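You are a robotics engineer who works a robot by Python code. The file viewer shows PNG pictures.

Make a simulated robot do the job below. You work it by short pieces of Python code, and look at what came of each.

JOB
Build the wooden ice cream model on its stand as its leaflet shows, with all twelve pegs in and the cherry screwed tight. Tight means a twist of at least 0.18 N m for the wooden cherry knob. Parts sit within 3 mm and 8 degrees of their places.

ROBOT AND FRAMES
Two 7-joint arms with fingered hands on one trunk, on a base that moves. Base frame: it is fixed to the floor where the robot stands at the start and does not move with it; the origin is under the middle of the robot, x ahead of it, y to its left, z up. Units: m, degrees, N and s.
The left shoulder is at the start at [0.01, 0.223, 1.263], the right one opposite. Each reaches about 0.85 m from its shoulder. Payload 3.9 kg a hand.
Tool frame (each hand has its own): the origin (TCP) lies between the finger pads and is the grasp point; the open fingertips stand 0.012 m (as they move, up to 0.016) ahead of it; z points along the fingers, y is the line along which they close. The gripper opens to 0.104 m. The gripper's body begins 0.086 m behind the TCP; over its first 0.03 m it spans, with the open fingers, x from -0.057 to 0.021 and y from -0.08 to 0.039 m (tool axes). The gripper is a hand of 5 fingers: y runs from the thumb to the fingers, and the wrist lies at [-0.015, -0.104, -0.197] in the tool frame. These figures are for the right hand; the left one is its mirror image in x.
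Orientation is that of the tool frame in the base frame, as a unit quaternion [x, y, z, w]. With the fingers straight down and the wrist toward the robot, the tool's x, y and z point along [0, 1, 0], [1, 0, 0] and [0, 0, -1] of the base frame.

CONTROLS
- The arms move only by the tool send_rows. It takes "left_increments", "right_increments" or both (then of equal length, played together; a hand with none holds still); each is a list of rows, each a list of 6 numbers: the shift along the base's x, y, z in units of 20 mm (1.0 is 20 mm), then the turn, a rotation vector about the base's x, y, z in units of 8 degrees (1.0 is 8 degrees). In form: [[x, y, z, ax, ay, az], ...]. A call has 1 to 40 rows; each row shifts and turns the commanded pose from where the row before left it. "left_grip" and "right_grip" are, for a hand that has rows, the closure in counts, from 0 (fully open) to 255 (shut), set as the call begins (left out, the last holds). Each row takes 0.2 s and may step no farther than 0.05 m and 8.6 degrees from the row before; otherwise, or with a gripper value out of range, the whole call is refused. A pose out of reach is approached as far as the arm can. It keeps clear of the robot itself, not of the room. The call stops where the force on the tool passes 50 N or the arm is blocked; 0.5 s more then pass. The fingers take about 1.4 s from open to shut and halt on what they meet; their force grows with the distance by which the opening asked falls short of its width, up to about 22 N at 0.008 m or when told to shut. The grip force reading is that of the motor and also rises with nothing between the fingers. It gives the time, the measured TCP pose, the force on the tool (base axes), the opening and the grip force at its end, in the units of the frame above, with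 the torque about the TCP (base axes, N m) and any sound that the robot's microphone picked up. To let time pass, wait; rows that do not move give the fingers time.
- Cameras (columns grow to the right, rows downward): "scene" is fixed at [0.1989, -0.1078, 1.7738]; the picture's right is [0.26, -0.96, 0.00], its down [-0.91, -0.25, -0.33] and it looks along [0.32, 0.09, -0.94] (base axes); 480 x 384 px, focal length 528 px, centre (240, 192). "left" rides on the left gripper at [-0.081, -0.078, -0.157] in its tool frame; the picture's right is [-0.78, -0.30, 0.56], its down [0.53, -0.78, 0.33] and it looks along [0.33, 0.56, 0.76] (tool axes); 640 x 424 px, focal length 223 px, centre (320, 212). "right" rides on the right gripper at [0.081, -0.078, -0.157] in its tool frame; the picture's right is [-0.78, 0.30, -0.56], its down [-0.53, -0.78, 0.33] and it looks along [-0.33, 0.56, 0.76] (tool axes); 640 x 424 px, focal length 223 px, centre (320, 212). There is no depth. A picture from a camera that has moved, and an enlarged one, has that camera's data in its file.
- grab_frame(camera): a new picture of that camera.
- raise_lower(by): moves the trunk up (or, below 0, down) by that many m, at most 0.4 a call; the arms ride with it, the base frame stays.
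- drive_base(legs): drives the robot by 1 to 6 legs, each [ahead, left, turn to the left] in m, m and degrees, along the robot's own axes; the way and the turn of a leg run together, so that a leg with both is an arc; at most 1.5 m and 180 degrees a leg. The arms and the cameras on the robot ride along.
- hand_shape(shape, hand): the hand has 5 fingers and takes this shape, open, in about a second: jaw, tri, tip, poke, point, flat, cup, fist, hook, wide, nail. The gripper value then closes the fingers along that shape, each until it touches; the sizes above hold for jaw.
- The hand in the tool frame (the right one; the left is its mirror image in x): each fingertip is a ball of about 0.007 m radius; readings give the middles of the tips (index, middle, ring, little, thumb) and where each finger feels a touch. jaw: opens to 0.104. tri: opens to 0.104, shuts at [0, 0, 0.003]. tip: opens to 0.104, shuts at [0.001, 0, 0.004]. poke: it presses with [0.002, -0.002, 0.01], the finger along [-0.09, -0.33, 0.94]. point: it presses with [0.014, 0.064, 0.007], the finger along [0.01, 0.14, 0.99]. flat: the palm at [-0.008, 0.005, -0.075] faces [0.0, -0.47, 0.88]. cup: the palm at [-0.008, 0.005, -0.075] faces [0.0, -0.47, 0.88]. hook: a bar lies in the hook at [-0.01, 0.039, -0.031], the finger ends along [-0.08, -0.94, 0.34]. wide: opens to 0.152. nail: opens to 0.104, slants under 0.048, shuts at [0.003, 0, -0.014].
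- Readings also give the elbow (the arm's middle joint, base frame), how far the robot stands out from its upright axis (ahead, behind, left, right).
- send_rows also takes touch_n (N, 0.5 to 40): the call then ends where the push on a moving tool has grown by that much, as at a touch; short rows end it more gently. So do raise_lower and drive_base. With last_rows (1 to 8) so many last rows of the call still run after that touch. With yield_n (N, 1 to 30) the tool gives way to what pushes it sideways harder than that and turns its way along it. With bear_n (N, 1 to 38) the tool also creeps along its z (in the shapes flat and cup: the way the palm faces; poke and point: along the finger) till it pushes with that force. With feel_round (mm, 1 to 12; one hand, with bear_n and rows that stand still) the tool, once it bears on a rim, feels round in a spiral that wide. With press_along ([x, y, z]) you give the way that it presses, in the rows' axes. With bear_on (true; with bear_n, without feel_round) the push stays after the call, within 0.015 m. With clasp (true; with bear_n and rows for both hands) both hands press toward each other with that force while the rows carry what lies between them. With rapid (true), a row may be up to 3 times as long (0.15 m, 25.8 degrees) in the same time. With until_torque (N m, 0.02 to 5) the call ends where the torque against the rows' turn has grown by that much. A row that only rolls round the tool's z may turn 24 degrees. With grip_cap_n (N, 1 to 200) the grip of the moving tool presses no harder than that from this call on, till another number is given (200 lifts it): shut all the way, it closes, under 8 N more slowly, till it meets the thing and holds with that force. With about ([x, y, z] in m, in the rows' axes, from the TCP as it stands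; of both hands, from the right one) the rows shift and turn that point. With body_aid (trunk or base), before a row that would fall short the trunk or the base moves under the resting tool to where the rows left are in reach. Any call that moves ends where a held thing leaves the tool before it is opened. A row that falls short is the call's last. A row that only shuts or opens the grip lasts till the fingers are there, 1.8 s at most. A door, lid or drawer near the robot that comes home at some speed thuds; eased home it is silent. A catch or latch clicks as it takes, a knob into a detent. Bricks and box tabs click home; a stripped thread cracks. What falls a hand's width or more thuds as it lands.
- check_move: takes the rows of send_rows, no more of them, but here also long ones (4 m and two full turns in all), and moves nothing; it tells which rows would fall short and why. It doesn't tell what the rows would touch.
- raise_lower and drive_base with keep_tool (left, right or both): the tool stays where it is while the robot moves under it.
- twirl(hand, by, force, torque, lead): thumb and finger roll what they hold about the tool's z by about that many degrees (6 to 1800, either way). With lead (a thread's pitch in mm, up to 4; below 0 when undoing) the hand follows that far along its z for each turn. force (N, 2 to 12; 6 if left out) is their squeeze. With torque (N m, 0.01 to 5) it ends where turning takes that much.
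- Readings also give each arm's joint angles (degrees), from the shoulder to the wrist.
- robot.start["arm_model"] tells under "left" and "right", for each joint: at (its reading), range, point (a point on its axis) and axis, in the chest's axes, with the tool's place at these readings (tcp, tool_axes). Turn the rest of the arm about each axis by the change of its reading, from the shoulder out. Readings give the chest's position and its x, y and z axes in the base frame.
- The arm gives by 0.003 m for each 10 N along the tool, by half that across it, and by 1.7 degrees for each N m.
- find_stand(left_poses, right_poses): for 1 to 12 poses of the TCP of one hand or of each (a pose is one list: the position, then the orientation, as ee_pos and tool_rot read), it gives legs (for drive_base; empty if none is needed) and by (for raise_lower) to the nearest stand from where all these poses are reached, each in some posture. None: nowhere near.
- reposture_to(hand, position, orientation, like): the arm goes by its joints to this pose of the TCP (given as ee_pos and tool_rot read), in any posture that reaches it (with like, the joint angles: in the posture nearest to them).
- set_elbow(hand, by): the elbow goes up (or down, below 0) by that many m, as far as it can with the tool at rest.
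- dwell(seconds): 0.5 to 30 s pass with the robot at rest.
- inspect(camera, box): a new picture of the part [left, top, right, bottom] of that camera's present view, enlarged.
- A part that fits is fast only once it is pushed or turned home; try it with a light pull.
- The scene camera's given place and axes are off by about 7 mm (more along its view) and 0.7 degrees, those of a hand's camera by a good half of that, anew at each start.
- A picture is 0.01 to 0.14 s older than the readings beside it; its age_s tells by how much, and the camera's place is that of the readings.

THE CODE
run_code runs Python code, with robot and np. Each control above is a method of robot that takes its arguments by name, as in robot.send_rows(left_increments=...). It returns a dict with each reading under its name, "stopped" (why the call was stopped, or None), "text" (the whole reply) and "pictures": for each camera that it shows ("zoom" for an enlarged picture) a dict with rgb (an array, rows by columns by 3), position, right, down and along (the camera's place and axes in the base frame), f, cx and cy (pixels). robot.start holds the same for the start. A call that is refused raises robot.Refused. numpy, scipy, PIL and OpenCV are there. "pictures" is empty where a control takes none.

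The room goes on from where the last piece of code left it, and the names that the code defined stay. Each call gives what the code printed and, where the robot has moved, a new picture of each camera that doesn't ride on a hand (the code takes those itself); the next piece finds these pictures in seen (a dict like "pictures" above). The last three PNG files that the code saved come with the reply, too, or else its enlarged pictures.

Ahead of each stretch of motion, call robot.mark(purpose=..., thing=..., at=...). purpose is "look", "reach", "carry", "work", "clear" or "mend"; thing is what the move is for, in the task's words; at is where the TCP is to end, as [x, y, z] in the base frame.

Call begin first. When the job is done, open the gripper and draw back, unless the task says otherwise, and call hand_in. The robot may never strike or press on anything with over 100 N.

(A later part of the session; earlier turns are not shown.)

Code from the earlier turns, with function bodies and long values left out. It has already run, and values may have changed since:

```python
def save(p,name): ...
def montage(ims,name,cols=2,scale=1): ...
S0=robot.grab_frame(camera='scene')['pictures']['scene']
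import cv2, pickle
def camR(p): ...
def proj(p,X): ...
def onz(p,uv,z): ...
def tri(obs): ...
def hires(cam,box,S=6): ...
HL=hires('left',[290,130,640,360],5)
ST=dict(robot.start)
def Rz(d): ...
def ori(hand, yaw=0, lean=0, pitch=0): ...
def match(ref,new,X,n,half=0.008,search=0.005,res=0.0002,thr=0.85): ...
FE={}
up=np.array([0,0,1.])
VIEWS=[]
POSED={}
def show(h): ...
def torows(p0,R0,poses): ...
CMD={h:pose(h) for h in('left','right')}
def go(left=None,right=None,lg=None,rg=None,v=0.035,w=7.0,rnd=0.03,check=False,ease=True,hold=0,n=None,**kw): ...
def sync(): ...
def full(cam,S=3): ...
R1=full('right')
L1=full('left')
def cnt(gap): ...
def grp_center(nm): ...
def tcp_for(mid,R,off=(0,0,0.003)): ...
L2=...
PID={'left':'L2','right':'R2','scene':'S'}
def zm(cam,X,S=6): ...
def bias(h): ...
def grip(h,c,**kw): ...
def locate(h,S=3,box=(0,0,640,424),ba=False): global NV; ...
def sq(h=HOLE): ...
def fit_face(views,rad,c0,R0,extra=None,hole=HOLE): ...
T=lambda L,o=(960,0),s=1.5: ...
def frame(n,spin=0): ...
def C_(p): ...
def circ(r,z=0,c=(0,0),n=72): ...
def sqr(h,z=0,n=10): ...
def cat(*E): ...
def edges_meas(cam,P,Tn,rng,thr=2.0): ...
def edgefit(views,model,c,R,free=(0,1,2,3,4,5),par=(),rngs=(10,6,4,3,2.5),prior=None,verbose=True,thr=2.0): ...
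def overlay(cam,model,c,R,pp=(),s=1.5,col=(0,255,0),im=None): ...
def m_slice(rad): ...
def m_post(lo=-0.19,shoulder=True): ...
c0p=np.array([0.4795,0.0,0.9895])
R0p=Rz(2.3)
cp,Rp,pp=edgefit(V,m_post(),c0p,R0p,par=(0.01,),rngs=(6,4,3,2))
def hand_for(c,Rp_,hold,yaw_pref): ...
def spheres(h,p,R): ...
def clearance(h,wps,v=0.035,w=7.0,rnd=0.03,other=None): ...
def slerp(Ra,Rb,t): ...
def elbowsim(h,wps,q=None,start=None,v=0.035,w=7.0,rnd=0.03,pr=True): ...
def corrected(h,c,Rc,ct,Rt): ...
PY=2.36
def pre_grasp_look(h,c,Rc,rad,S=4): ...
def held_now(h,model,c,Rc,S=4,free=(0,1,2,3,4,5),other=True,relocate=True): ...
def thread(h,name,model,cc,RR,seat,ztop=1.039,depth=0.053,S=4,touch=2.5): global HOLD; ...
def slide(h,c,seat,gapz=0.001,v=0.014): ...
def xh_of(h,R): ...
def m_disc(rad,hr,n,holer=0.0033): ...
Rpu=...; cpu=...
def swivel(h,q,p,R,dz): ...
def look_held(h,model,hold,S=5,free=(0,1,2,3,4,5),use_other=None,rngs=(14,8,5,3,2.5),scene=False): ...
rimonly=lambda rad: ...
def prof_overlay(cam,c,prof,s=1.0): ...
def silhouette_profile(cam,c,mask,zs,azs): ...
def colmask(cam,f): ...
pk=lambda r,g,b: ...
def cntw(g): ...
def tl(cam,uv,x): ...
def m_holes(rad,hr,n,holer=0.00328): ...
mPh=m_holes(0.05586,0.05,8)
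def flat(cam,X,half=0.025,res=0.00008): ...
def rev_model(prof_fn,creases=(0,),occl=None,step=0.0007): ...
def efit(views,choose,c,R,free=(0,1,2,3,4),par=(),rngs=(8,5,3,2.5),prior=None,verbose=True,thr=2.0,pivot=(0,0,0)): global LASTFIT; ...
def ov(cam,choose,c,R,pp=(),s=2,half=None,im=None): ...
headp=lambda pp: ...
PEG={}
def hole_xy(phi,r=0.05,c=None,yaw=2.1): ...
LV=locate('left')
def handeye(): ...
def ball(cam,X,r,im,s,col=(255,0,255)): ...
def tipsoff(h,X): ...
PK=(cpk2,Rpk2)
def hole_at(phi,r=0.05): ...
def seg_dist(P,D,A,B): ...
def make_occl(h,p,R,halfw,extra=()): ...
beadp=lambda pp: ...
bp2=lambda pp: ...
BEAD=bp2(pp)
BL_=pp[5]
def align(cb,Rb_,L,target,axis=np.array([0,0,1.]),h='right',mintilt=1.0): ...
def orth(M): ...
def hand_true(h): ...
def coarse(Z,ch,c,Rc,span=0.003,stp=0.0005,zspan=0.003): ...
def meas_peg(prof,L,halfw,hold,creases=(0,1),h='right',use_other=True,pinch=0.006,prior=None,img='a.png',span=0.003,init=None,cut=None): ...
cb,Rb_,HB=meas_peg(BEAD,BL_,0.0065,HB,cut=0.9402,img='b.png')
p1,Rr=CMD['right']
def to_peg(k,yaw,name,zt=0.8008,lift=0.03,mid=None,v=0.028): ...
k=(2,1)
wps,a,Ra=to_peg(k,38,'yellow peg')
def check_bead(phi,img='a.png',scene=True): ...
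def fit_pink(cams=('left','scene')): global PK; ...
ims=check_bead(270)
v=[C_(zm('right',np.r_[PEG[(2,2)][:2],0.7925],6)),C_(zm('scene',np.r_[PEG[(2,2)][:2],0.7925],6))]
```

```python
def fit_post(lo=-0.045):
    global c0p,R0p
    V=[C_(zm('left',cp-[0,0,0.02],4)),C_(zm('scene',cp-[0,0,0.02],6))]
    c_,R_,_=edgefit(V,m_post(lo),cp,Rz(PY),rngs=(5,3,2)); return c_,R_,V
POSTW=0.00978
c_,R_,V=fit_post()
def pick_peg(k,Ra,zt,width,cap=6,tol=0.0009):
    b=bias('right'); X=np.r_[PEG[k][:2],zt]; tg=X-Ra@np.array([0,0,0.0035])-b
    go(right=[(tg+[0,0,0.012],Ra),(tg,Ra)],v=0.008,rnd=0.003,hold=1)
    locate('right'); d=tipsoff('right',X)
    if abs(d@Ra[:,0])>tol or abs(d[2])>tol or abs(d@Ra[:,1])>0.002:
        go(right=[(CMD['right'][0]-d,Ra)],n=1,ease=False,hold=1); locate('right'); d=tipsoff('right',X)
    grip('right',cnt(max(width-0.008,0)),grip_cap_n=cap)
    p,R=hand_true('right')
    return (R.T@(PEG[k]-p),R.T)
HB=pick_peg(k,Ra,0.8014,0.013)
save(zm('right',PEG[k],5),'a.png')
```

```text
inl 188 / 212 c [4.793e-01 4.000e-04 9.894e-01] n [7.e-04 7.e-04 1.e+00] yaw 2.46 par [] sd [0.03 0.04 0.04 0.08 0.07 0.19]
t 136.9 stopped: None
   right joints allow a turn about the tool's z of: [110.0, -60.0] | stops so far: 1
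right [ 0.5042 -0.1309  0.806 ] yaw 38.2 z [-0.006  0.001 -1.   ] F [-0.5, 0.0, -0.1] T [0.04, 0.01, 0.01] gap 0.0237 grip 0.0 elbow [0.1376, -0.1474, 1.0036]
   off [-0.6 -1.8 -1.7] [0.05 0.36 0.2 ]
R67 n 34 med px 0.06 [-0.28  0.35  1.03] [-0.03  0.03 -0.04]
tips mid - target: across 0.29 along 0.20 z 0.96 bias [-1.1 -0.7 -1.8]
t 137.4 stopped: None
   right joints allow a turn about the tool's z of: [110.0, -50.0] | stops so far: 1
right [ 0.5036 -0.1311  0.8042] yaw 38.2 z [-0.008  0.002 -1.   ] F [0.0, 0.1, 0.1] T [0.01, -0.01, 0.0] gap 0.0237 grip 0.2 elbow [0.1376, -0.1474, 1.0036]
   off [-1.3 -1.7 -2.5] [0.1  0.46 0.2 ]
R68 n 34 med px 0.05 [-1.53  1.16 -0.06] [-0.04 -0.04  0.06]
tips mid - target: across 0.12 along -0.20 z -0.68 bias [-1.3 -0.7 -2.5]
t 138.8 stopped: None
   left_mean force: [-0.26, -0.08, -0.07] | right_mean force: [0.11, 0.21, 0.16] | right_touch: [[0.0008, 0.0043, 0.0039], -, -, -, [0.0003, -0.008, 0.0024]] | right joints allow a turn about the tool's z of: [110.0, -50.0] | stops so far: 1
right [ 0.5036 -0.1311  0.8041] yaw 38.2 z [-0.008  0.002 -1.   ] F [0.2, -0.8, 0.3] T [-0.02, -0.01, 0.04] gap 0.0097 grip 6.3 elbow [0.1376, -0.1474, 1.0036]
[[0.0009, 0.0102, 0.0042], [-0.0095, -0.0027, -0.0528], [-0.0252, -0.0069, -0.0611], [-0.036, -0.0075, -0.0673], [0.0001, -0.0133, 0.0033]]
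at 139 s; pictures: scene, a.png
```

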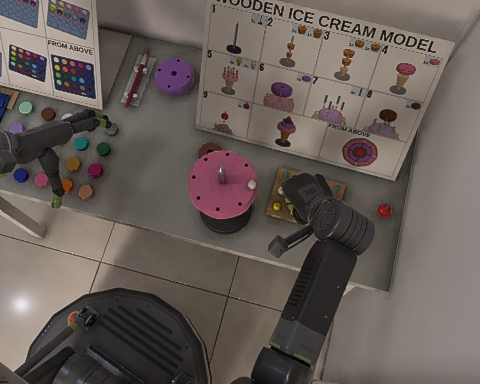

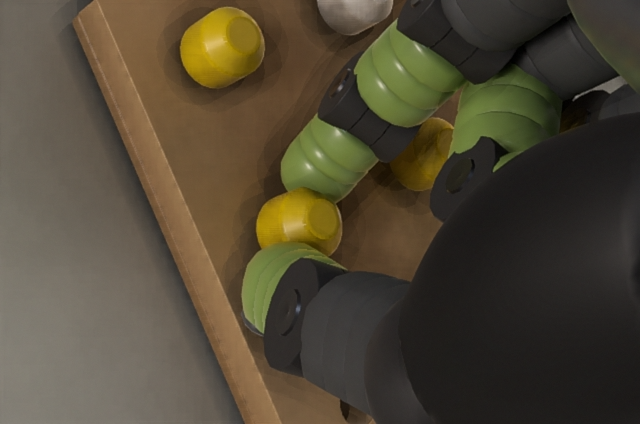

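```python
BP=np.array([-0.0014,-0.0002,-0.0016])
def carry_peg(H,yaw,L,name,hover=0.004,clear=0.022,lift=0.03,mid=None,lean=0,v=0.028,dry=False):
    Rb=ori('right',yaw,lean); ph=H+[0,0,L+hover]-Rb@HB[0]-BP; p0,R0c=CMD['right']
    zt=ph[2]+clear
    side=np.array([(p0[0]+ph[0])/2,min(p0[1]*0.3+ph[1]*0.7,-0.105),zt-0.012])
    wps=[(p0+[0,0,lift],R0c),(side,slerp(R0c,Rb,0.5))]+(mid or [])+[(np.r_[ph[:2],zt],Rb),(ph,Rb)]
    m=clearance('right',wps,rnd=0.012); q=elbowsim('right',wps,rnd=0.012)
    if dry: return wps
    robot.mark(purpose='carry',thing=name,at=(ph-[0,0,hover+0.007]).tolist())
    return go(right=wps,rnd=0.012,v=v,hold=1)
def insert_peg(Hf,prof,L,halfw,depth,name,creases=(0,1),pinch=0.006,tolz=0.0012):
    """measure, align, push in; True if it went in"""
    global HB
    for it in range(3):
        cb,Rb_,HB=meas_peg(prof,L,halfw,HB,creases=creases,pinch=pinch,span=0.0025)
        per=LASTFIT['per']; H=Hf(); e=cb+Rb_@[0,0,-L]-H; tilt=np.degrees(np.arccos(Rb_[2,2])); print('tip - hole',(e*1e3).round(2),'tilt',tilt.round(1))
        if min(a/max(b,1) for a,b in per)<0.5 or min(a for a,b in per)<25 or tilt>8: print('doubtful fit'); return False
        if np.linalg.norm(e[:2])<(0.0016 if it==0 else 0.0012) and tilt<2.5: break
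        if it==2: return False
        p1,Rr=align(cb,Rb_,L,H+[0,0,0.0022]); go(right=[(p1,Rr)],n=2,ease=False,hold=1)
    p1,Rr=align(cb,Rb_,L,H+[0,0,0.0012],mintilt=2.5)
    robot.mark(purpose='work',thing=name+' into its hole',at=(p1-[0,0,depth+0.0012]).tolist())
    r=go(right=[(p1,Rr),(p1-[0,0,depth+0.0012],Rr)],v=0.002,rnd=0.0002,ease=False,touch_n=2.5,hold=1)
    cb,Rb_,HB=meas_peg(prof,L,halfw,HB,creases=creases,pinch=pinch,cut=H[2]+0.0004,img='b.png',span=0.002)
    e=cb+Rb_@[0,0,-L]-H; print('tip - hole',(e*1e3).round(2),'tilt',np.degrees(np.arccos(Rb_[2,2])).round(1))
    return (not r['stopped']) and e[2]<-depth+0.002 and np.linalg.norm(e[:2])<0.0015
carry_peg(hole_at(315),32,BL_,'yellow peg')
ok=insert_peg(lambda:hole_at(315),BEAD,BL_,0.0065,0.0066,'yellow peg'); print(ok)
```

```text
right {'model': (0.019, 12, 17), 'wall': (0.072, 2, 1), 'table': (0.039, 12, 0), 'leaf': (0.083, 9, 0), 'other': (0.215, 0, 17)}
elbow y [-0.148 -0.153 -0.158 -0.162 -0.165 -0.167 -0.157 -0.143 -0.136 -0.135] 
end q [ 36.  18. -23.  96.  45. -86. -19.] elbow [ 0.174 -0.135  1.019] max err 0.0001
t 141.8 stopped: None
   right_touch: [[0.0011, 0.0044, 0.004], -, -, -, [0.0002, -0.0067, 0.0022]] | right joints allow a turn about the tool's z of: [110.0, -150.0] | stops so far: 1
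right [ 0.5197 -0.0313  0.9637] yaw 32.1 z [-0.011  0.001 -1.   ] F [-0.4, 0.4, 0.6] T [0.03, 0.02, 0.0] gap 0.0086 grip 6.3 elbow [0.1768, -0.1355, 1.0189]
   off [ 0.  -0.5 -0.9] [0.08 0.61 0.1 ]
R69 n 28 med px 0.04 [-0.71  0.89  0.79] [-0.07  0.01  0.05]
L70 n 49 med px 0.05 [1.86 0.93 0.74] [-0.1  -0.03  0.  ]
inl [(121, 146), (149, 182)] c [ 0.5175 -0.0319  0.965 ] n [-0.    -0.017  1.   ] par [] sd [0.02 0.02 0.02 0.13 0.12]
in hand [ 0.13 -1.43 -2.57] moved [ 0.22 -1.61  0.09] bias [-0.9 -0.4 -2.2]
tip - hole [-0.94 -0.53  3.35] tilt 1.0
t 143.5 stopped: None
   right_touch: [[0.0011, 0.005, 0.0041], -, -, -, [0.0, -0.0066, 0.0026]] | right joints allow a turn about the tool's z of: [110.0, -150.0] | stops so far: 1
right [ 0.5193 -0.0311  0.953 ] yaw 32.2 z [-0.008  0.002 -1.   ] F [0.1, 0.3, 0.9] T [-0.04, -0.02, 0.01] gap 0.0086 grip 6.5 elbow [0.1712, -0.1275, 1.014]
   off [-1.3 -0.9 -1.7] [0.12 0.46 0.2 ]
R71 n 28 med px 0.04 [-1.17  0.09 -0.65] [ 0.09 -0.01 -0.03]
L72 n 47 med px 0.05 [1.8  0.92 0.73] [-0.1  -0.03  0.  ]
inl [(91, 125), (112, 139)] c [ 0.5186 -0.0313  0.9546] n [ 0.013 -0.028  1.   ] par [] sd [0.02 0.02 0.02 0.24 0.21]
in hand [ 0.03 -1.34 -2.46] moved [-0.1  0.1  0.1] bias [-0.9 -0.4 -2.6]
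tip - hole [-0.15  0.27 -7.09] tilt 1.8
True
at 143 s; pictures: scene, a.png, b.png
```

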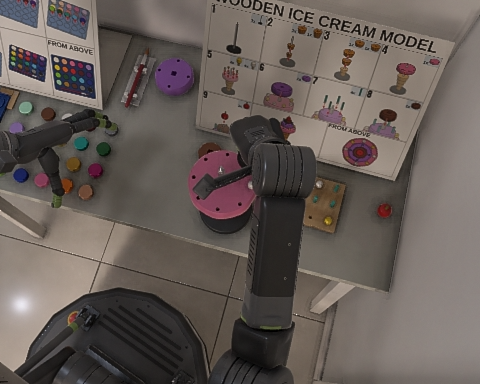

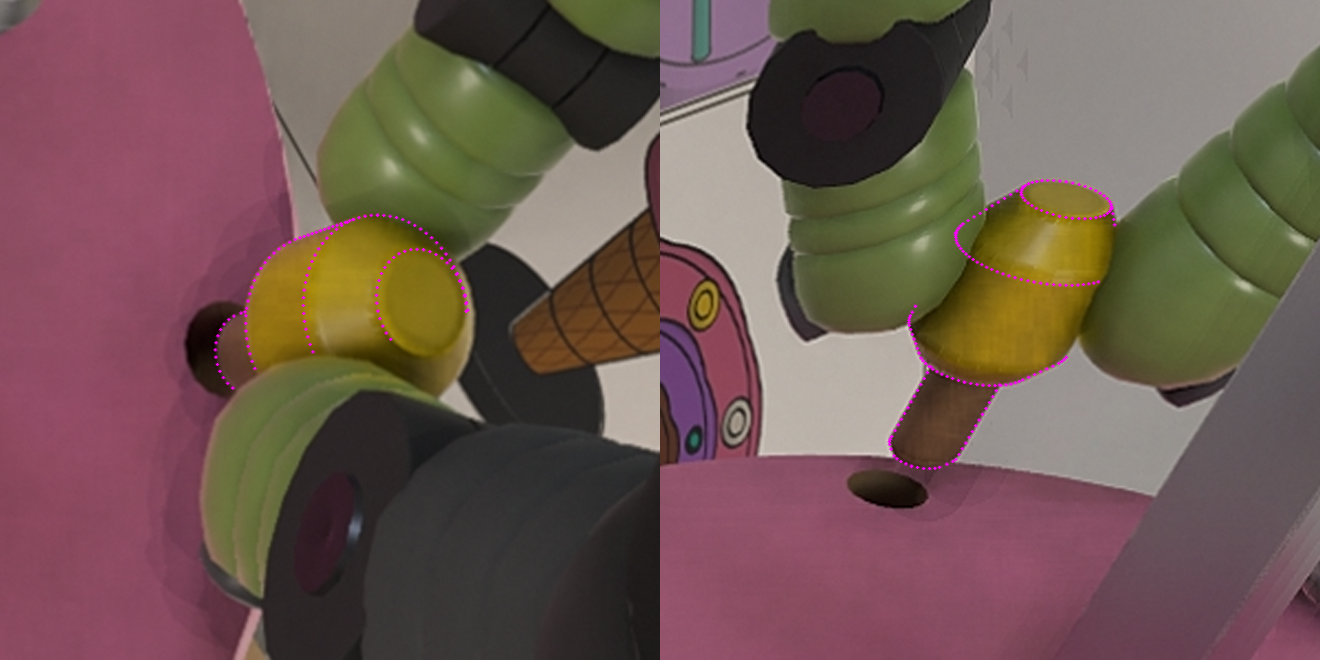

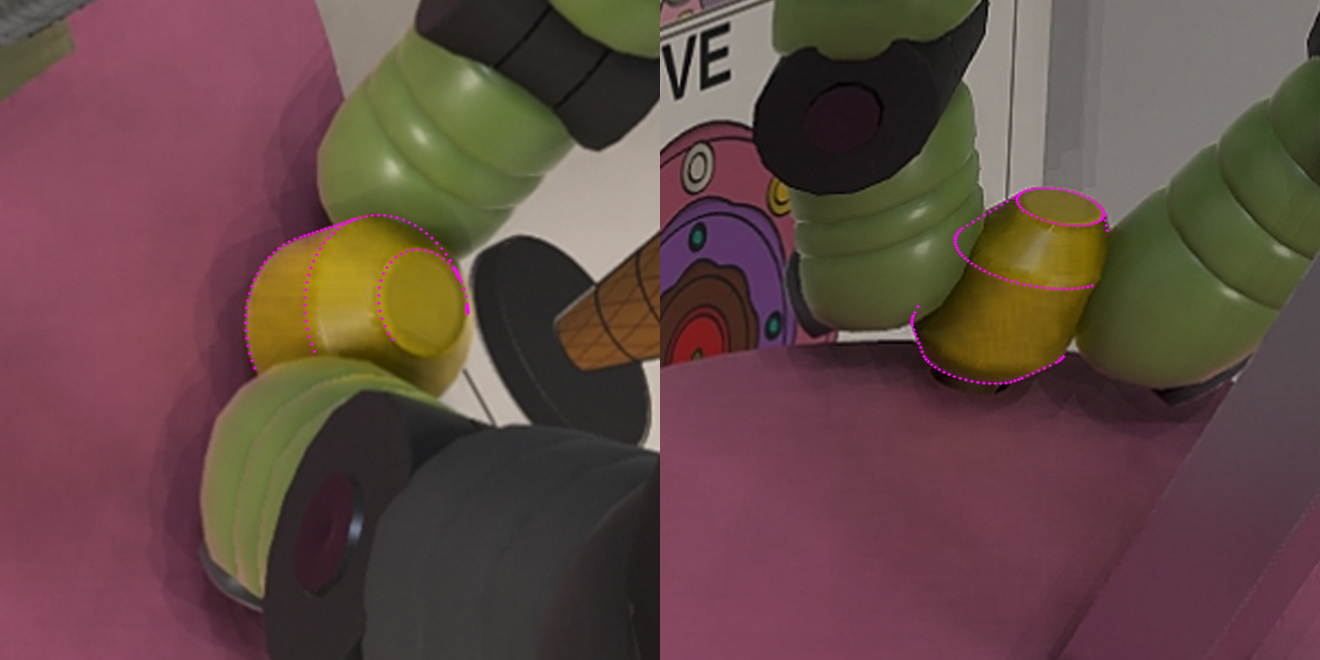

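```python
def pick_peg(k,Ra,zt,width,cap=6):
    b=bias('right'); X=np.r_[PEG[k][:2],zt]; tg=X-Ra@np.array([0,-0.0004,0.0035])-b-[0,0,0.0003]
    go(right=[(tg+[0,0,0.012],Ra),(tg,Ra)],v=0.008,rnd=0.003,hold=1)
    locate('right'); d=tipsoff('right',X)
    if abs(d@Ra[:,0])>0.0009 or abs(d[2])>0.0012 or abs(d@Ra[:,1])>0.002:
        go(right=[(CMD['right'][0]-d*0.8,Ra)],n=1,ease=False,hold=1); locate('right'); d=tipsoff('right',X)
    grip('right',cnt(max(width-0.008,0)),grip_cap_n=cap)
    p,R=hand_true('right'); t=R.T@(PEG[k]-p); t[1]=-0.0013
    return (t,R.T)
def release_and_fetch(name,k,yaw,name2,zt=0.8012,width=0.013,opening=0.022,mid=None,lift=0.03):
    global HB
    p1,_=CMD['right']
    robot.mark(purpose='clear',thing=name,at=(p1+[0,0,lift]).tolist())
    grip('right',cnt(opening))
    wps,a,Ra=to_peg(k,yaw,name2,zt,lift=lift,mid=mid)
    robot.mark(purpose='reach',thing=name2,at=a.tolist())
    r=go(right=wps,rnd=0.012,v=0.028,hold=1)
    if r['stopped']: return False
    locate('right')
    HB=pick_peg(k,Ra,zt,width)
    return ST['right_grasp_force']>2 and ST.get('right_touch') is not None
ok=release_and_fetch('yellow peg',(0,2),30,'white peg'); print(ok)
locate('left'); fit_pink(); ims=check_bead(315)
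montage(ims+[zm('right',PEG[(0,2)],5)['rgb']],'a.png',3)
w=carry_peg(hole_at(0),55,BL_,'white peg',dry=True)
```

```text
t 145.0 stopped: None
   left_mean force: [0.16, -0.06, 0.14] | right_mean force: [0.13, -0.2, 0.06] | right joints allow a turn about the tool's z of: [110.0, -150.0] | stops so far: 1
right [ 0.5192 -0.0309  0.953 ] yaw 32.1 z [-0.012  0.002 -1.   ] F [-0.3, -0.7, 0.2] T [0.01, 0.01, -0.01] gap 0.0224 grip 0.0 elbow [0.1712, -0.1275, 1.014]
[[0.0005, 0.018, 0.0043], [-0.008, -0.0045, -0.0482], [-0.0255, -0.0066, -0.0572], [-0.0351, -0.0086, -0.0643], [-0.0009, -0.019, 0.0029]]
right {'model': (0.013, 12, 0), 'wall': (0.047, 2, 20), 'table': (0.057, 12, 20), 'leaf': (0.036, 11, 20), 'other': (0.214, 0, 0)}
elbow y [-0.13  -0.134 -0.144 -0.153 -0.161 -0.167 -0.163 -0.157 -0.15  -0.143
 -0.137 -0.135] 
end q [ 42.  16. -17.  47.  53. -62. -55.] elbow [ 0.203 -0.135  1.042] max err 0.0
t 148.3 stopped: None
   right joints allow a turn about the tool's z of: [130.0, -20.0] | stops so far: 1
right [ 0.5715 -0.1656  0.8265] yaw 30.26 z [-0.009  0.008 -1.   ] F [0.7, 0.1, 0.2] T [-0.02, -0.03, 0.01] gap 0.0224 grip 0.2 elbow [0.2018, -0.1428, 1.0421]
   off [-0.  -0.3 -2. ] [0.44 0.54 0.25]
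R73 n 33 med px 0.05 [-1.04  0.08 -0.29] [ 0.11 -0.07  0.08]
t 149.6 stopped: None
   right joints allow a turn about the tool's z of: [130.0, -20.0] | stops so far: 1
right [ 0.5714 -0.1663  0.8063] yaw 30.26 z [-0.009  0.008 -1.   ] F [-0.8, 0.6, 0.3] T [-0.05, 0.01, -0.01] gap 0.0224 grip 0.1 elbow [0.204, -0.1386, 1.0437]
   off [-0.8 -0.6 -0.9] [0.44 0.54 0.25]
R74 n 34 med px 0.05 [-2.28 -0.19  1.29] [-0.08 -0.06 -0.01]
tips mid - target: across -0.35 along 0.50 z 0.55 bias [-0.8 -0.2 -2. ]
t 151.0 stopped: None
   left_mean force: [-0.41, -0.17, 0.0] | right_mean force: [0.08, 0.21, -0.06] | right_touch: [[0.0008, 0.0062, 0.0044], -, -, -, [-0.0002, -0.0083, 0.003]] | right joints allow a turn about the tool's z of: [130.0, -20.0] | stops so far: 1
right [ 0.5712 -0.1664  0.8063] yaw 30.16 z [-0.009  0.008 -1.   ] F [0.0, 0.3, 0.5] T [0.03, -0.01, -0.02] gap 0.0085 grip 5.7 elbow [0.2066, -0.1388, 1.0439]
[[0.0008, 0.0117, 0.0036], [-0.0078, -0.0036, -0.0529], [-0.0246, -0.0066, -0.0611], [-0.0362, -0.008, -0.0667], [-0.0004, -0.0116, 0.0036]]
True
L75 n 51 med px 0.04 [1.75 0.94 0.82] [-0.09 -0.02  0.  ]
inl 268 / 344 c [4.794e-01 4.000e-04 9.398e-01] n [ 0.0015 -0.0064  1.    ] yaw 6.1 par [] sd [0.02 0.03 0.03 0.03 0.03 0.03]
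inl [(157, 182), (164, 193)] c [ 0.5183 -0.0307  0.9533] n [-0.003 -0.003  1.   ] par [] sd [0.03 0.04 0.02 0.24 0.19]
phi 315 top over hole [ 0.03  0.27 13.69] tilt 0.2
right {'model': (0.02, 12, 20), 'wall': (0.046, 2, 0), 'table': (0.039, 12, 0), 'leaf': (0.027, 11, 0), 'other': (0.194, 11, 20)}
elbow y [-0.138 -0.144 -0.148 -0.152 -0.155 -0.157 -0.156 -0.147 -0.137 -0.126
 -0.121 -0.121] 
end q [ 42.  13. -26.  85.  56. -90. -40.] elbow [ 0.21  -0.121  1.038] max err 0.0001
at 151 s; pictures: scene, a.png
```

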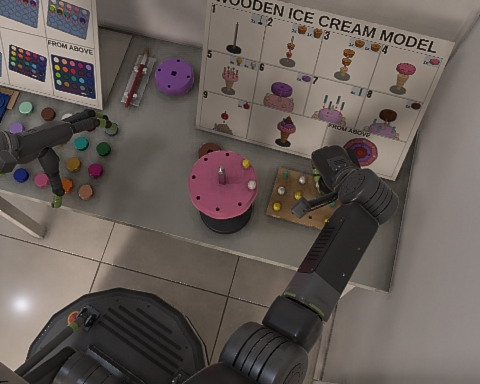

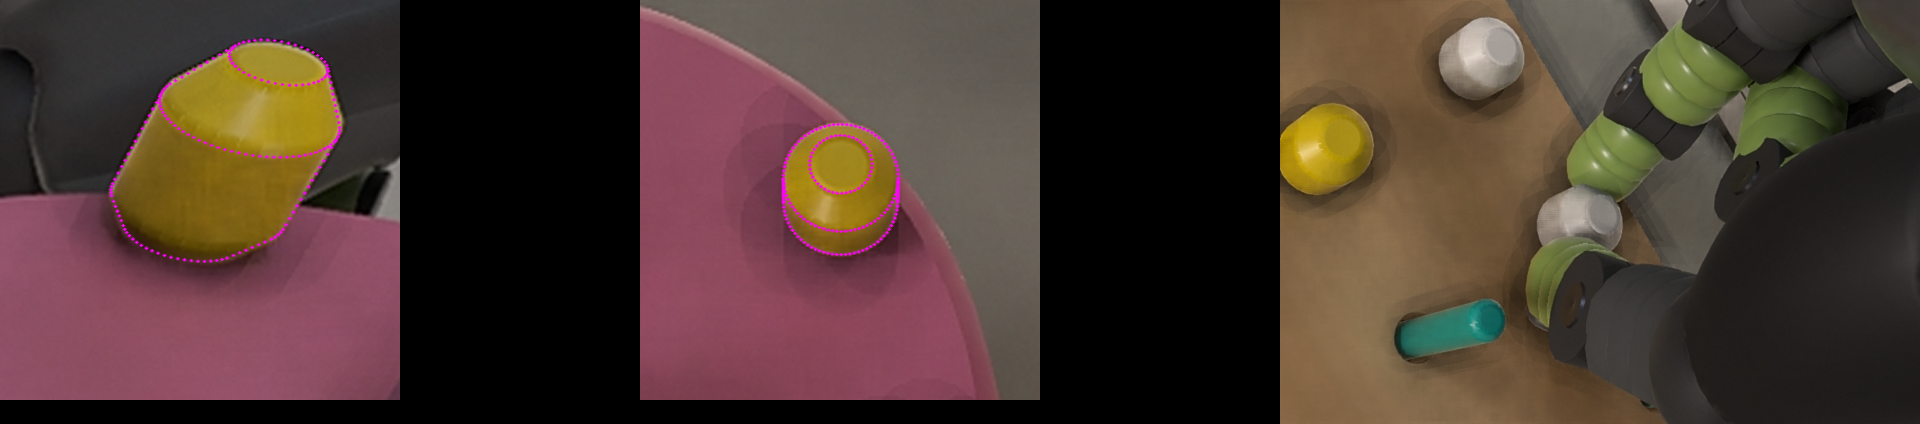

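```python
carry_peg(hole_at(0),57,BL_,'white peg')
ok=insert_peg(lambda:hole_at(0),BEAD,BL_,0.0065,0.0066,'white peg'); print(ok)
if ok:
    ok=release_and_fetch('white peg',(1,1),38,'yellow peg',lift=0.034); print(ok)
    locate('left'); fit_pink(); ims=check_bead(0)
    montage(ims+[zm('right',PEG[(1,1)],5)['rgb']],'c.png',3)
    for yw in (90,100):
        w=carry_peg(hole_at(45),yw,BL_,'yellow peg',dry=True,mid=[(np.r_[0.545,-0.02,0.99],ori('right',yw-10))])
        go(right=w,check=True)
```

```text
right {'model': (0.02, 12, 20), 'wall': (0.046, 2, 0), 'table': (0.039, 12, 0), 'leaf': (0.027, 11, 0), 'other': (0.193, 11, 20)}
elbow y [-0.138 -0.144 -0.148 -0.152 -0.155 -0.157 -0.156 -0.147 -0.137 -0.126
 -0.122 -0.121] 
end q [ 43.  13. -26.  84.  57. -91. -42.] elbow [ 0.212 -0.121  1.04 ] max err 0.0001
t 154.4 stopped: None
   right_touch: [[0.0014, 0.0064, 0.0046], -, -, -, [0.0007, -0.0074, 0.0032]] | right joints allow a turn about the tool's z of: [130.0, -100.0] | stops so far: 1
right [0.5316 0.0062 0.9646] yaw 57.12 z [-0.011  0.005 -1.   ] F [-0.4, 0.2, -0.1] T [0.03, -0.01, -0.01] gap 0.0084 grip 6.0 elbow [0.212, -0.1205, 1.0419]
   off [ 0.1 -0.6 -1.4] [0.31 0.63 0.12]
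R76 n 13 med px 0.04 [-0.85 -0.18 -0.39] [ 0.01 -0.02  0.07]
L77 n 41 med px 0.04 [1.8  0.88 0.86] [-0.1  -0.02  0.  ]
inl [(117, 135), (119, 172)] c [0.5301 0.0071 0.965 ] n [0.031 0.055 0.998] par [] sd [0.02 0.01 0.02 0.11 0.1 ]
in hand [ 0.41 -0.35 -1.7 ] moved [ 0.    0.95 -0.11] bias [-0.9  0.5 -2.7]
tip - hole [0.33 0.22 3.09] tilt 3.6
t 155.2 stopped: None
   right_touch: [[0.0011, 0.0058, 0.0036], -, -, -, [-0.0001, -0.0068, 0.0038]] | right joints allow a turn about the tool's z of: [130.0, -130.0] | stops so far: 1
right [0.5309 0.0041 0.9636] yaw 57.1 z [ 0.021  0.056 -0.998] F [0.0, -0.5, 0.3] T [-0.01, 0.0, -0.01] gap 0.0084 grip 6.2 elbow [0.2046, -0.1251, 1.0363]
   off [ 0.4 -1.2 -1.5] [0.05 0.55 0.13]
R78 n 13 med px 0.05 [-0.75 -0.21 -0.15] [-0.05 -0.02  0.14]
L79 n 40 med px 0.04 [ 0.99  1.05 -0.38] [-0.    0.    0.12]
inl [(119, 135), (105, 171)] c [0.5294 0.0045 0.9639] n [-0.003 -0.001  1.   ] par [] sd [0.01 0.01 0.02 0.12 0.1 ]
in hand [ 0.39 -0.36 -1.7 ] moved [-0.01 -0.    0.  ] bias [-0.5 -0.6 -3. ]
tip - hole [ 0.38 -1.14  1.91] tilt 0.2
t 155.9 stopped: None
   right_touch: [[0.0002, 0.0063, 0.0037], -, -, -, [-0.0002, -0.0073, 0.0033]] | right joints allow a turn about the tool's z of: [130.0, -130.0] | stops so far: 1
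right [0.5314 0.0047 0.9643] yaw 56.96 z [ 0.023  0.056 -0.998] F [1.0, -0.5, -0.5] T [0.0, -0.02, 0.02] gap 0.0084 grip 6.6 elbow [0.2046, -0.1251, 1.0363]
   off [ 1.3 -1.7 -1.1] [ 0.02  0.44 -0.01]
R80 n 15 med px 0.08 [-1.16 -0.2   1.06] [-0.02 -0.07  0.  ]
L81 n 42 med px 0.04 [ 0.99  1.12 -0.32] [ 0.   -0.    0.11]
inl [(110, 134), (105, 170)] c [0.5297 0.006  0.9648] n [0.001 0.005 1.   ] par [] sd [0.02 0.01 0.03 0.15 0.12]
in hand [ 0.36 -0.3  -1.58] moved [-0.04  0.05  0.12] bias [ 0.  -0.3 -2.2]
tip - hole [0.55 0.19 2.82] tilt 0.3
t 157.3 stopped: None
   right_touch: [[0.0009, 0.0052, 0.0036], -, -, -, [0.0003, -0.0071, 0.003]] | right joints allow a turn about the tool's z of: [130.0, -130.0] | stops so far: 1
right [0.5293 0.0051 0.955 ] yaw 57.1 z [ 0.02   0.054 -0.998] F [0.0, 1.0, -0.9] T [-0.02, -0.01, 0.01] gap 0.0084 grip 6.3 elbow [0.2023, -0.1229, 1.0341]
   off [-0.3 -1.1 -1. ] [-0.06  0.58  0.13]
R82 n 13 med px 0.05 [-1.22 -0.38  0.25] [ 0.07 -0.03  0.14]
L83 n 39 med px 0.04 [ 0.97  1.04 -0.32] [-0.    0.01  0.12]
inl [(100, 111), (125, 134)] c [0.5283 0.0058 0.955 ] n [-0.008 -0.006  1.   ] par [] sd [0.02 0.01 0.02 0.18 0.17]
in hand [ 0.3  -0.28 -1.55] moved [-0.06  0.03  0.02] bias [-0.8 -0.2 -2.5]
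tip - hole [-0.59  0.28 -6.95] tilt 0.6
True
t 158.9 stopped: None
   left_mean force: [0.07, 0.17, 0.1] | right_mean force: [-0.14, 0.01, 0.01] | right joints allow a turn about the tool's z of: [130.0, -130.0] | stops so far: 1
right [0.5297 0.0053 0.955 ] yaw 57.1 z [ 0.023  0.056 -0.998] F [-0.7, 0.2, -0.1] T [0.0, 0.02, 0.01] gap 0.0213 grip 0.0 elbow [0.2023, -0.1229, 1.0341]
[[0.0005, 0.0177, 0.0039], [-0.009, -0.0035, -0.0476], [-0.025, -0.0077, -0.0571], [-0.0359, -0.008, -0.0626], [-0.0001, -0.0195, 0.0026]]
right {'model': (0.012, 12, 0), 'wall': (0.071, 2, 20), 'table': (0.057, 12, 20), 'leaf': (0.063, 9, 20), 'other': (0.194, 11, 0)}
elbow y [-0.123 -0.127 -0.139 -0.151 -0.161 -0.169 -0.165 -0.159 -0.152 -0.145
 -0.139 -0.137] 
end q [ 35.  18. -19.  60.  55. -68. -56.] elbow [ 0.171 -0.137  1.019] max err 0.0
t 162.2 stopped: None
   right joints allow a turn about the tool's z of: [160.0, -40.0] | stops so far: 1
right [ 0.5382 -0.1325  0.8268] yaw 38.05 z [-0.005  0.003 -1.   ] F [0.0, 0.0, -0.4] T [-0.01, -0.01, 0.02] gap 0.0214 grip 0.0 elbow [0.1702, -0.1423, 1.0228]
   off [-0.3 -2.  -1.7] [0.15 0.31 0.05]
R84 n 36 med px 0.05 [-1.87 -0.12 -0.09] [ 0.   -0.01 -0.01]
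t 163.5 stopped: None
   right joints allow a turn about the tool's z of: [160.0, -30.0] | stops so far: 1
right [ 0.5388 -0.1319  0.8058] yaw 38.05 z [-0.005  0.003 -1.   ] F [0.2, 0.4, -0.3] T [-0.01, -0.02, 0.0] gap 0.0214 grip 0.0 elbow [0.1722, -0.1384, 1.0194]
   off [-0.  -1.4 -1.2] [0.15 0.31 0.05]
R85 n 31 med px 0.05 [-1.99  0.85 -0.56] [ 0.06 -0.07  0.08]
tips mid - target: across -0.19 along 0.02 z 0.11 bias [-1.  -0.7 -2.2]
t 164.9 stopped: None
   left_mean force: [-0.02, -0.08, -0.08] | right_mean force: [0.1, 0.27, 0.24] | right_touch: [[0.0013, 0.0051, 0.0037], -, -, -, [-0.0002, -0.0072, 0.0034]] | right joints allow a turn about the tool's z of: [160.0, -30.0] | stops so far: 1
right [ 0.5387 -0.1318  0.8059] yaw 38.05 z [-0.004 -0.    -1.   ] F [-0.3, 0.1, -0.4] T [0.01, 0.0, -0.03] gap 0.0086 grip 6.2 elbow [0.1722, -0.1384, 1.0194]
[[0.001, 0.0102, 0.0039], [-0.0086, -0.0044, -0.0511], [-0.0245, -0.0077, -0.0604], [-0.0354, -0.0069, -0.0666], [-0.001, -0.0127, 0.003]]
True
L86 n 49 med px 0.04 [ 1.04  1.14 -0.31] [0.   0.   0.11]
inl 248 / 344 c [4.794e-01 4.000e-04 9.399e-01] n [ 8.e-04 -6.e-03  1.e+00] yaw 5.95 par [] sd [0.02 0.03 0.03 0.03 0.04 0.03]
inl [(145, 185), (178, 193)] c [0.5289 0.0059 0.9534] n [-0.    -0.009  1.   ] par [] sd [0.03 0.03 0.02 0.19 0.17]
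phi 0 top over hole [-0.18  0.27 13.47] tilt 0.5
right {'model': (0.015, 12, 22), 'wall': (0.069, 2, 6), 'table': (0.039, 12, 0), 'leaf': (0.054, 9, 0), 'other': (0.147, 11, 22)}
elbow y [-0.138 -0.143 -0.151 -0.157 -0.162 -0.166 -0.159 -0.145 -0.129 -0.119
 -0.11  -0.106 -0.105] 
end q [  49.    9.  -31.   73.   68. -102.  -68.] elbow [ 0.244 -0.105  1.065] max err 0.0001
13 every row is in reach
right fingertips at the last pose, as now bent (base frame): [[0.511, 0.049, 0.96], [0.522, 0.035, 1.016], [0.537, 0.033, 1.025], [0.549, 0.033, 1.031], [0.512, 0.026, 0.961]]
right {'model': (0.02, 12, 23), 'wall': (0.067, 2, 8), 'table': (0.039, 12, 0), 'leaf': (0.054, 9, 0), 'other': (0.147, 11, 23)}
elbow y [-0.138 -0.144 -0.151 -0.158 -0.162 -0.165 -0.158 -0.143 -0.127 -0.115
 -0.105 -0.1   -0.1  ] 
end q [  52.    8.  -33.   67.   70. -105.  -78.] elbow [ 0.257 -0.1    1.078] max err 0.0001
13 every row is in reach
right fingertips at the last pose, as now bent (base frame): [[0.509, 0.049, 0.96], [0.522, 0.037, 1.016], [0.537, 0.037, 1.025], [0.549, 0.039, 1.031], [0.514, 0.027, 0.961]]
at 165 s; pictures: scene, a.png, b.png, c.png
```

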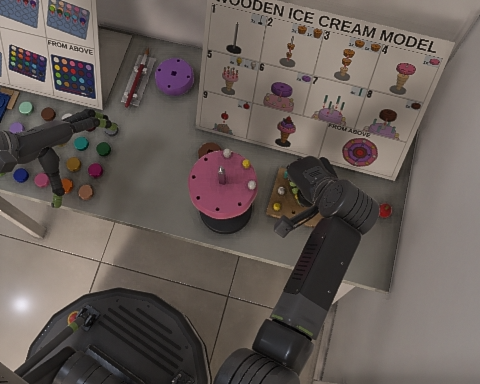

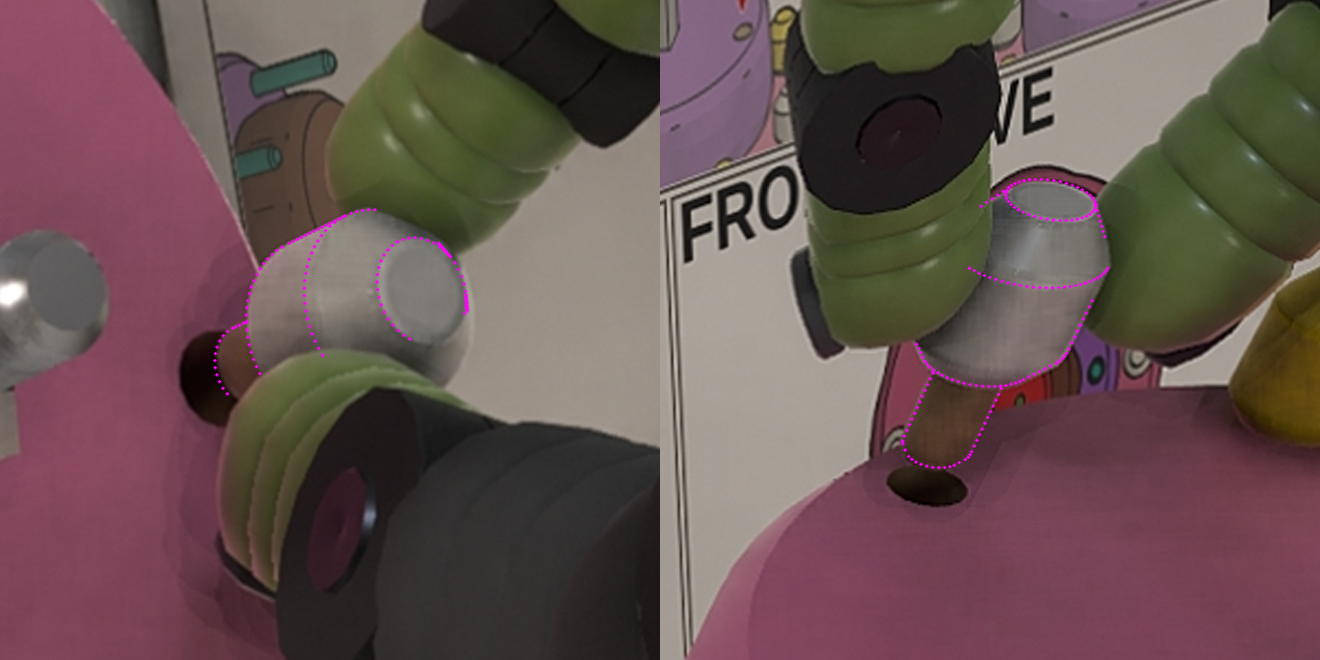

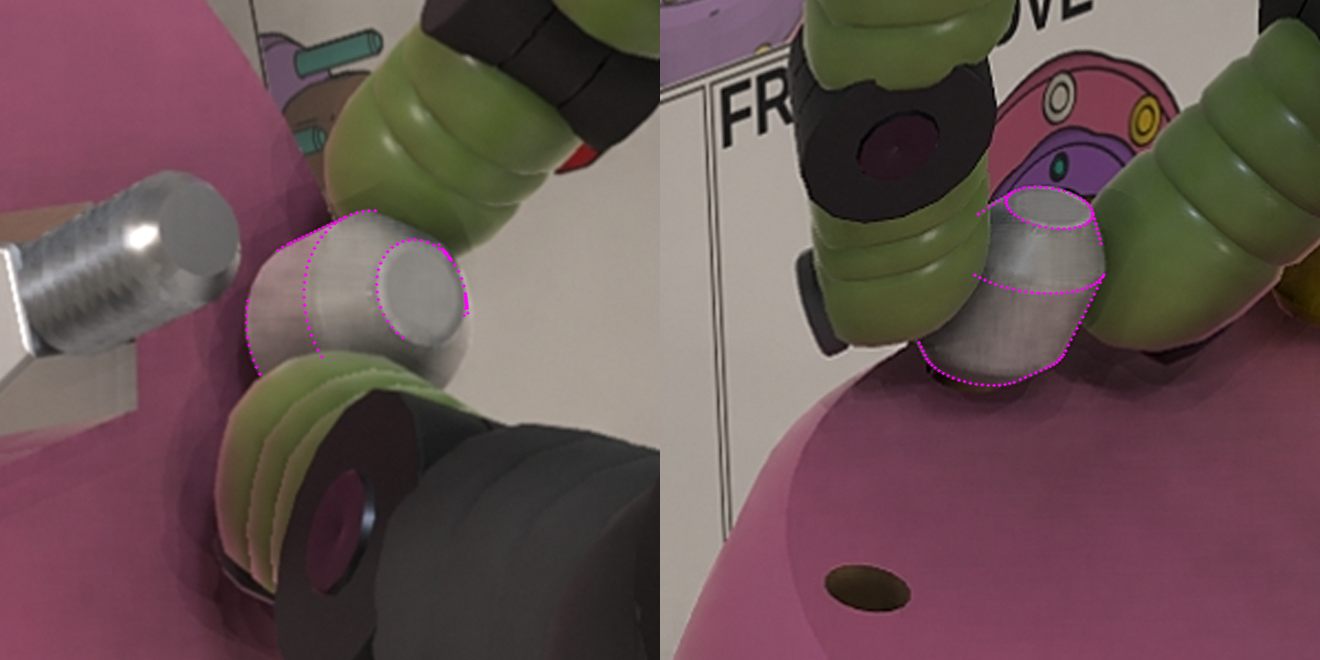

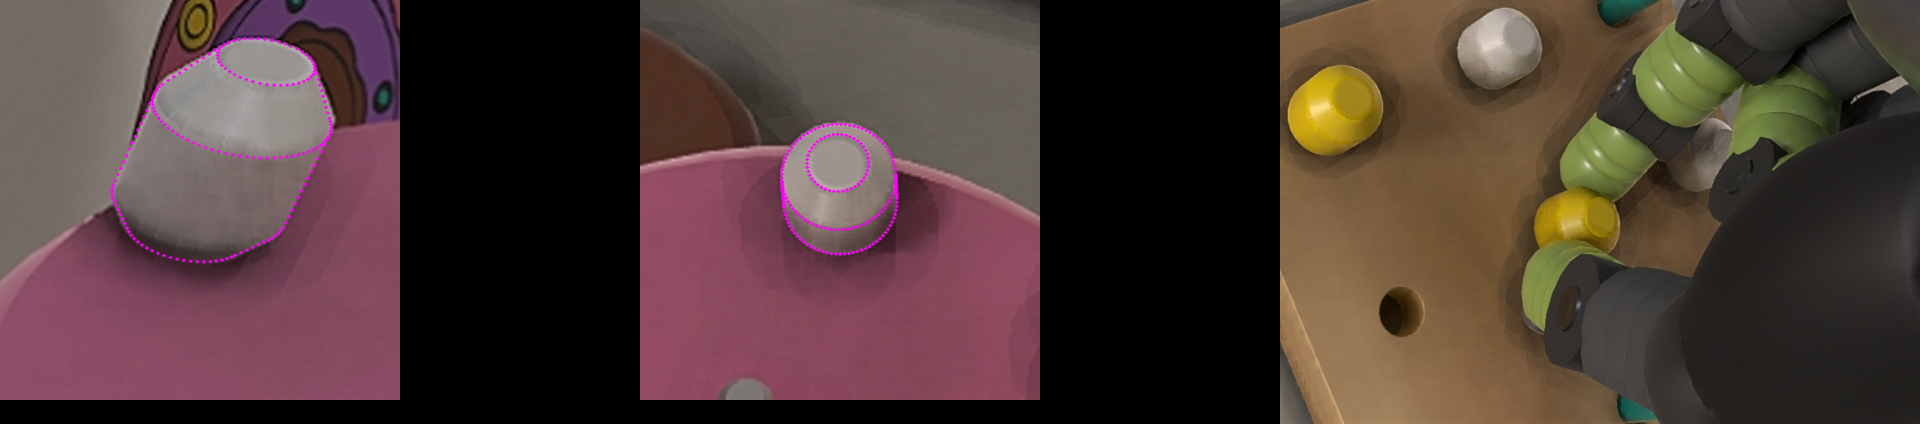

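```python
SD=hires('scene',[0,90,130,215],6); SD['pid']='S'; cd=C_(SD)
SB2=hires('scene',[120,40,230,175],6); SB2['pid']='S'
hsv=cv2.cvtColor(cv2.GaussianBlur(SD['rgb'],(0,0),1.5),cv2.COLOR_RGB2HSV)
g=cv2.GaussianBlur(cv2.cvtColor(SD['rgb'],cv2.COLOR_RGB2GRAY),(0,0),1.5)
cand=[]
for uv in [(86,191),(65,185),(41,180),(20,175),(95,170),(73,164),(51,159),(30,153),(103,149),(81,143),(59,139),(111,128),(89,124),(68,119)]:
    X=onz(C_(dict(S0,cam='scene',pid='S')),uv,0.789); cand.append(X)
added=0
def addtri(name,ref,X,half,views):
    cr=C_(ref); uv=proj(cr,X)[0]
    for it in range(3):
        obs=[(cr,uv)]
        for v in views:
            cv_=C_(v); m=match(cr,cv_,X,up,half,0.004,thr=0.85)
            if m: obs.append((cv_,m[0]))
        if len(obs)<3: return False
        X,e=tri(obs)
    if max(e)>0.0003: return False
    FE[name]=dict(ref=ref,uv=uv,X=X,n=up,grp='x',half=half); return True
for i,X in enumerate(cand):
    try:
        c_,_,pp=edgefit([C_(v) for v in (L1,L2,HL) if 0<proj(C_(v),X)[0,0]<v['rgb'].shape[1]]+[cd],lambda cam,c,R,pp:circ(pp[0],n=40),X,np.eye(3),free=(0,1,2),par=(0.012,),rngs=(8,5,3),verbose=False)
    except Exception as e: continue
    print(i,c_.round(4),pp.round(4),addtri(f'disc{i}_0',SD,c_,0.0135,[L1,L2,HL,R1,LV]))
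for j in range(4):
    X=cpu+Rpu@[0.032*np.cos(j*np.pi/2),0.032*np.sin(j*np.pi/2),0]; FE[f'purple_{j}']=dict(ref=SB2,uv=proj(C_(SB2),X)[0],X=X,n=up,grp='x',half=0.0045)
FE['purple_4']=dict(ref=SB2,uv=proj(C_(SB2),cpu)[0],X=cpu,n=up,grp='x',half=0.009)
save(SD,'a.png')
```

```text
0 [0.4385 0.2779 0.7917] [0.0139] False
1 [0.4411 0.3228 0.7917] [0.0138] False
2 [0.4401 0.3728 0.7915] [0.0138] False
3 [0.4385 0.418  0.7918] [0.0137] False
4 [0.4877 0.2763 0.7916] [0.0138] False
5 [0.489  0.3237 0.7915] [0.0139] True
6 [0.4875 0.3734 0.7888] [0.0135] False
7 [0.4891 0.4159 0.7929] [0.0138] False
8 [0.536  0.2766 0.7913] [0.0138] False
9 [0.5356 0.325  0.7914] [0.0138] True
10 [0.5348 0.3727 0.7855] [0.0141] False
11 [0.5821 0.2764 0.7916] [0.0138] False
12 [0.5809 0.3241 0.7916] [0.0136] False
13 [0.5789 0.3694 0.7924] [0.0137] False
at 165 s; pictures: a.png
```

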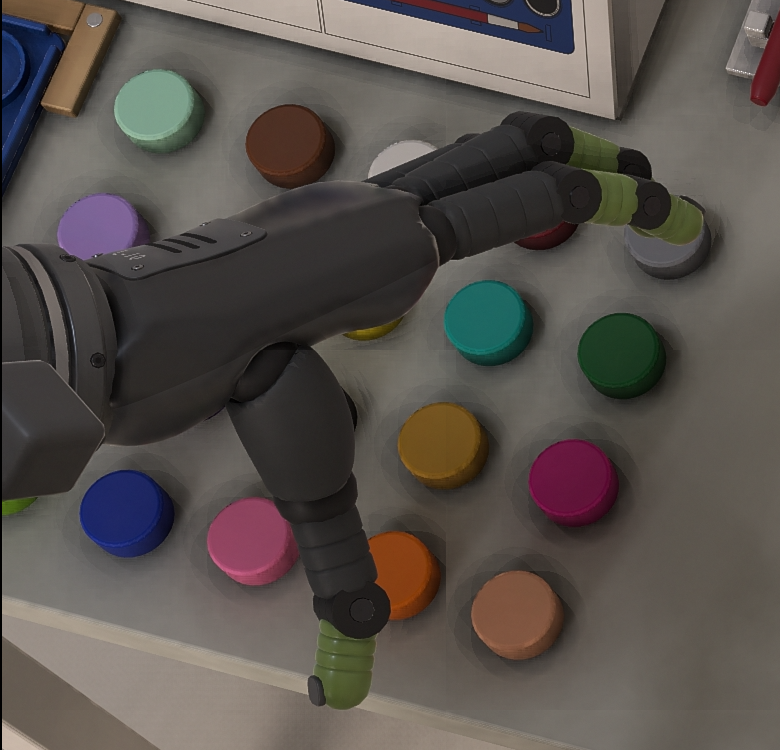

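```python
for k_ in [k_ for k_ in FE if k_.startswith('disc')]: del FE[k_]
FILLED={270,315,0}
def mPh(cam,c,R,pp): return cat(circ(0.05586,n=72),*[circ(0.00328,c=(0.05*np.cos(np.radians(a)),0.05*np.sin(np.radians(a))),n=20) for a in range(0,360,45) if a not in FILLED])
TARGET=lambda:(PK,mPh,2.0)
def relocate_on(h):
    (c0_,R0_),model,S=TARGET(); pid=PID[h]
    if pid not in POSED: POSED[pid]=np.zeros(6)
    v=C_(zm(h,c0_,S)); c_,R_,_=edgefit([v],model,c0_,R0_,free=(0,1,2),rngs=(8,5,3,2))
    d=c0_-c_; print('camera shift by the scoop',(d*1e3).round(2))
    return pid,camR(v)@d
def meas_peg(prof,L,halfw,hold,creases=(0,1),h='right',use_other=True,pinch=0.006,prior=None,img='a.png',span=0.003,init=None,cut=None):
    locate(h); o='left' if h=='right' else 'right'
    if len(VIEWS[-1]['obs'])<10:
        pid,d=relocate_on(h)
        if np.linalg.norm(d)<0.004: POSED[pid][:3]+=d
    if use_other: locate(o)
    p,R=hand_true(h); c=p+R@hold[0]; Rc=R@hold[1]
    if init is not None: c,Rc=init
    Z=[C_(zm(h,c-[0,0,L*0.6],6))]+([C_(zm(o,c-[0,0,L*0.55],6))] if use_other else [])
    oc=make_occl(h,p,R,halfw)
    occl=oc if cut is None else (lambda cam,P: oc(cam,P)|(P[:,2]<cut))
    ch=rev_model(lambda pp:prof,creases=creases,occl=occl,step=0.0005)
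    c=coarse(Z,ch,c,Rc,span,0.0005,span)
    cb,Rb_,_=efit(Z,ch,c,Rc,rngs=(6,4,3,2),pivot=(0,0,-pinch),prior=prior)
    new=(R.T@(cb-p),R.T@Rb_); print('in hand',(new[0]*1e3).round(2),'moved',((new[0]-hold[0])*1e3).round(2),'bias',((p-CMD[h][0])*1e3).round(1))
    montage([ov(v,ch,cb,Rb_,(),s=2.2,half=330) for v in Z],img,2)
    return cb,Rb_,new
def insert_peg(Hf,prof,L,halfw,depth,name,creases=(0,1),pinch=0.006):
    global HB
    for it in range(3):
        cb,Rb_,HB=meas_peg(prof,L,halfw,HB,creases=creases,pinch=pinch,span=0.0025)
        per=LASTFIT['per']; H=Hf(); e=cb+Rb_@[0,0,-L]-H; tilt=np.degrees(np.arccos(Rb_[2,2])); print('tip - hole',(e*1e3).round(2),'tilt',tilt.round(1))
        if min(a/max(b,1) for a,b in per)<0.45 or min(a for a,b in per)<25 or tilt>8: print('doubtful fit'); return False
        if np.linalg.norm(e[:2])<0.0018 and tilt<3: break
        if it==2: return False
        p1,Rr=align(cb,Rb_,L,H+[0,0,0.0025],mintilt=2.0); go(right=[(p1,Rr)],n=2,ease=False,hold=1)
    p1,Rr=align(cb,Rb_,L,H+[0,0,0.0012],mintilt=3)
    robot.mark(purpose='work',thing=name+' into its hole',at=(p1-[0,0,depth+0.0012]).tolist())
    r=go(right=[(p1,Rr),(p1-[0,0,depth+0.0012],Rr)],v=0.002,rnd=0.0002,ease=False,touch_n=2.5,hold=1)
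    cb,Rb_,HB=meas_peg(prof,L,halfw,HB,creases=creases,pinch=pinch,cut=H[2]+0.0004,img='b.png',span=0.002)
    e=cb+Rb_@[0,0,-L]-H; print('tip - hole',(e*1e3).round(2),'tilt',np.degrees(np.arccos(Rb_[2,2])).round(1))
    return (not r['stopped']) and e[2]<-depth+0.002 and np.linalg.norm(e[:2])<0.0015
carry_peg(hole_at(45),102,BL_,'yellow peg',mid=[(np.r_[0.545,-0.02,0.99],ori('right',90))])
ok=insert_peg(lambda:hole_at(45),BEAD,BL_,0.0065,0.0066,'yellow peg'); print(ok)
```

```text
right {'model': (0.02, 12, 23), 'wall': (0.066, 2, 6), 'table': (0.039, 12, 0), 'leaf': (0.054, 9, 0), 'other': (0.147, 11, 23)}
elbow y [-0.138 -0.144 -0.151 -0.157 -0.162 -0.165 -0.159 -0.144 -0.127 -0.115
 -0.104 -0.099 -0.099] 
end q [  53.    7.  -33.   66.   71. -106.  -80.] elbow [ 0.26  -0.099  1.081] max err 0.0001
t 168.3 stopped: None
   right_touch: [[0.0004, 0.0059, 0.0041], -, -, -, [-0.0001, -0.0071, 0.0034]] | right joints allow a turn about the tool's z of: [150.0, -100.0] | stops so far: 1
right [0.513  0.041  0.9642] yaw 102.29 z [-0.01  -0.003 -1.   ] F [0.3, -0.6, 0.9] T [0.02, 0.01, -0.02] gap 0.0082 grip 5.8 elbow [0.2626, -0.1289, 1.104]
   off [ 0.8  0.2 -1.5] [-0.17  0.56  0.29]
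R87 n 14 med px 0.04 [-1.82 -0.45  0.98] [0.06 0.   0.11]
L88 n 35 med px 0.03 [ 1.11  1.07 -0.4 ] [-0.   -0.    0.11]
inl [(82, 130), (29, 38)] c [0.512  0.0397 0.9651] n [0.011 0.022 1.   ] par [] sd [0.02 0.03 0.04 0.15 0.11]
in hand [-0.18 -1.   -2.16] moved [-0.4   0.3   0.04] bias [-0.6 -0.1 -2.7]
tip - hole [0.92 0.   2.85] tilt 1.4
t 169.7 stopped: None
   right_touch: [[0.0009, 0.0063, 0.0042], -, -, -, [-0.0011, -0.0068, 0.003]] | right joints allow a turn about the tool's z of: [160.0, -100.0] | stops so far: 1
right [0.5106 0.0406 0.9531] yaw 102.17 z [-0.01  -0.003 -1.   ] F [-1.6, 0.2, -0.3] T [0.02, 0.02, -0.01] gap 0.0082 grip 6.4 elbow [0.2598, -0.1274, 1.0979]
   off [-0.7 -0.2 -3.1] [-0.17  0.56  0.17]
R89 n 11 med px 0.04 [-1.21 -0.52  0.26] [ 0.05 -0.04  0.02]
L90 n 35 med px 0.04 [ 1.03  1.17 -0.39] [ 0.   -0.    0.11]
inl [(80, 105), (7, 7)] c [0.5123 0.0413 0.9526] n [0.025 0.033 0.999] par [] sd [0.03 0.05 0.11 0.46 0.26]
in hand [-1.41  0.19  0.27] moved [-1.23  1.19  2.44] bias [-0.3  0.1 -3.3]
tip - hole [ 0.92  1.35 -9.63] tilt 2.4
False
at 170 s; pictures: scene, a.png, b.png
```

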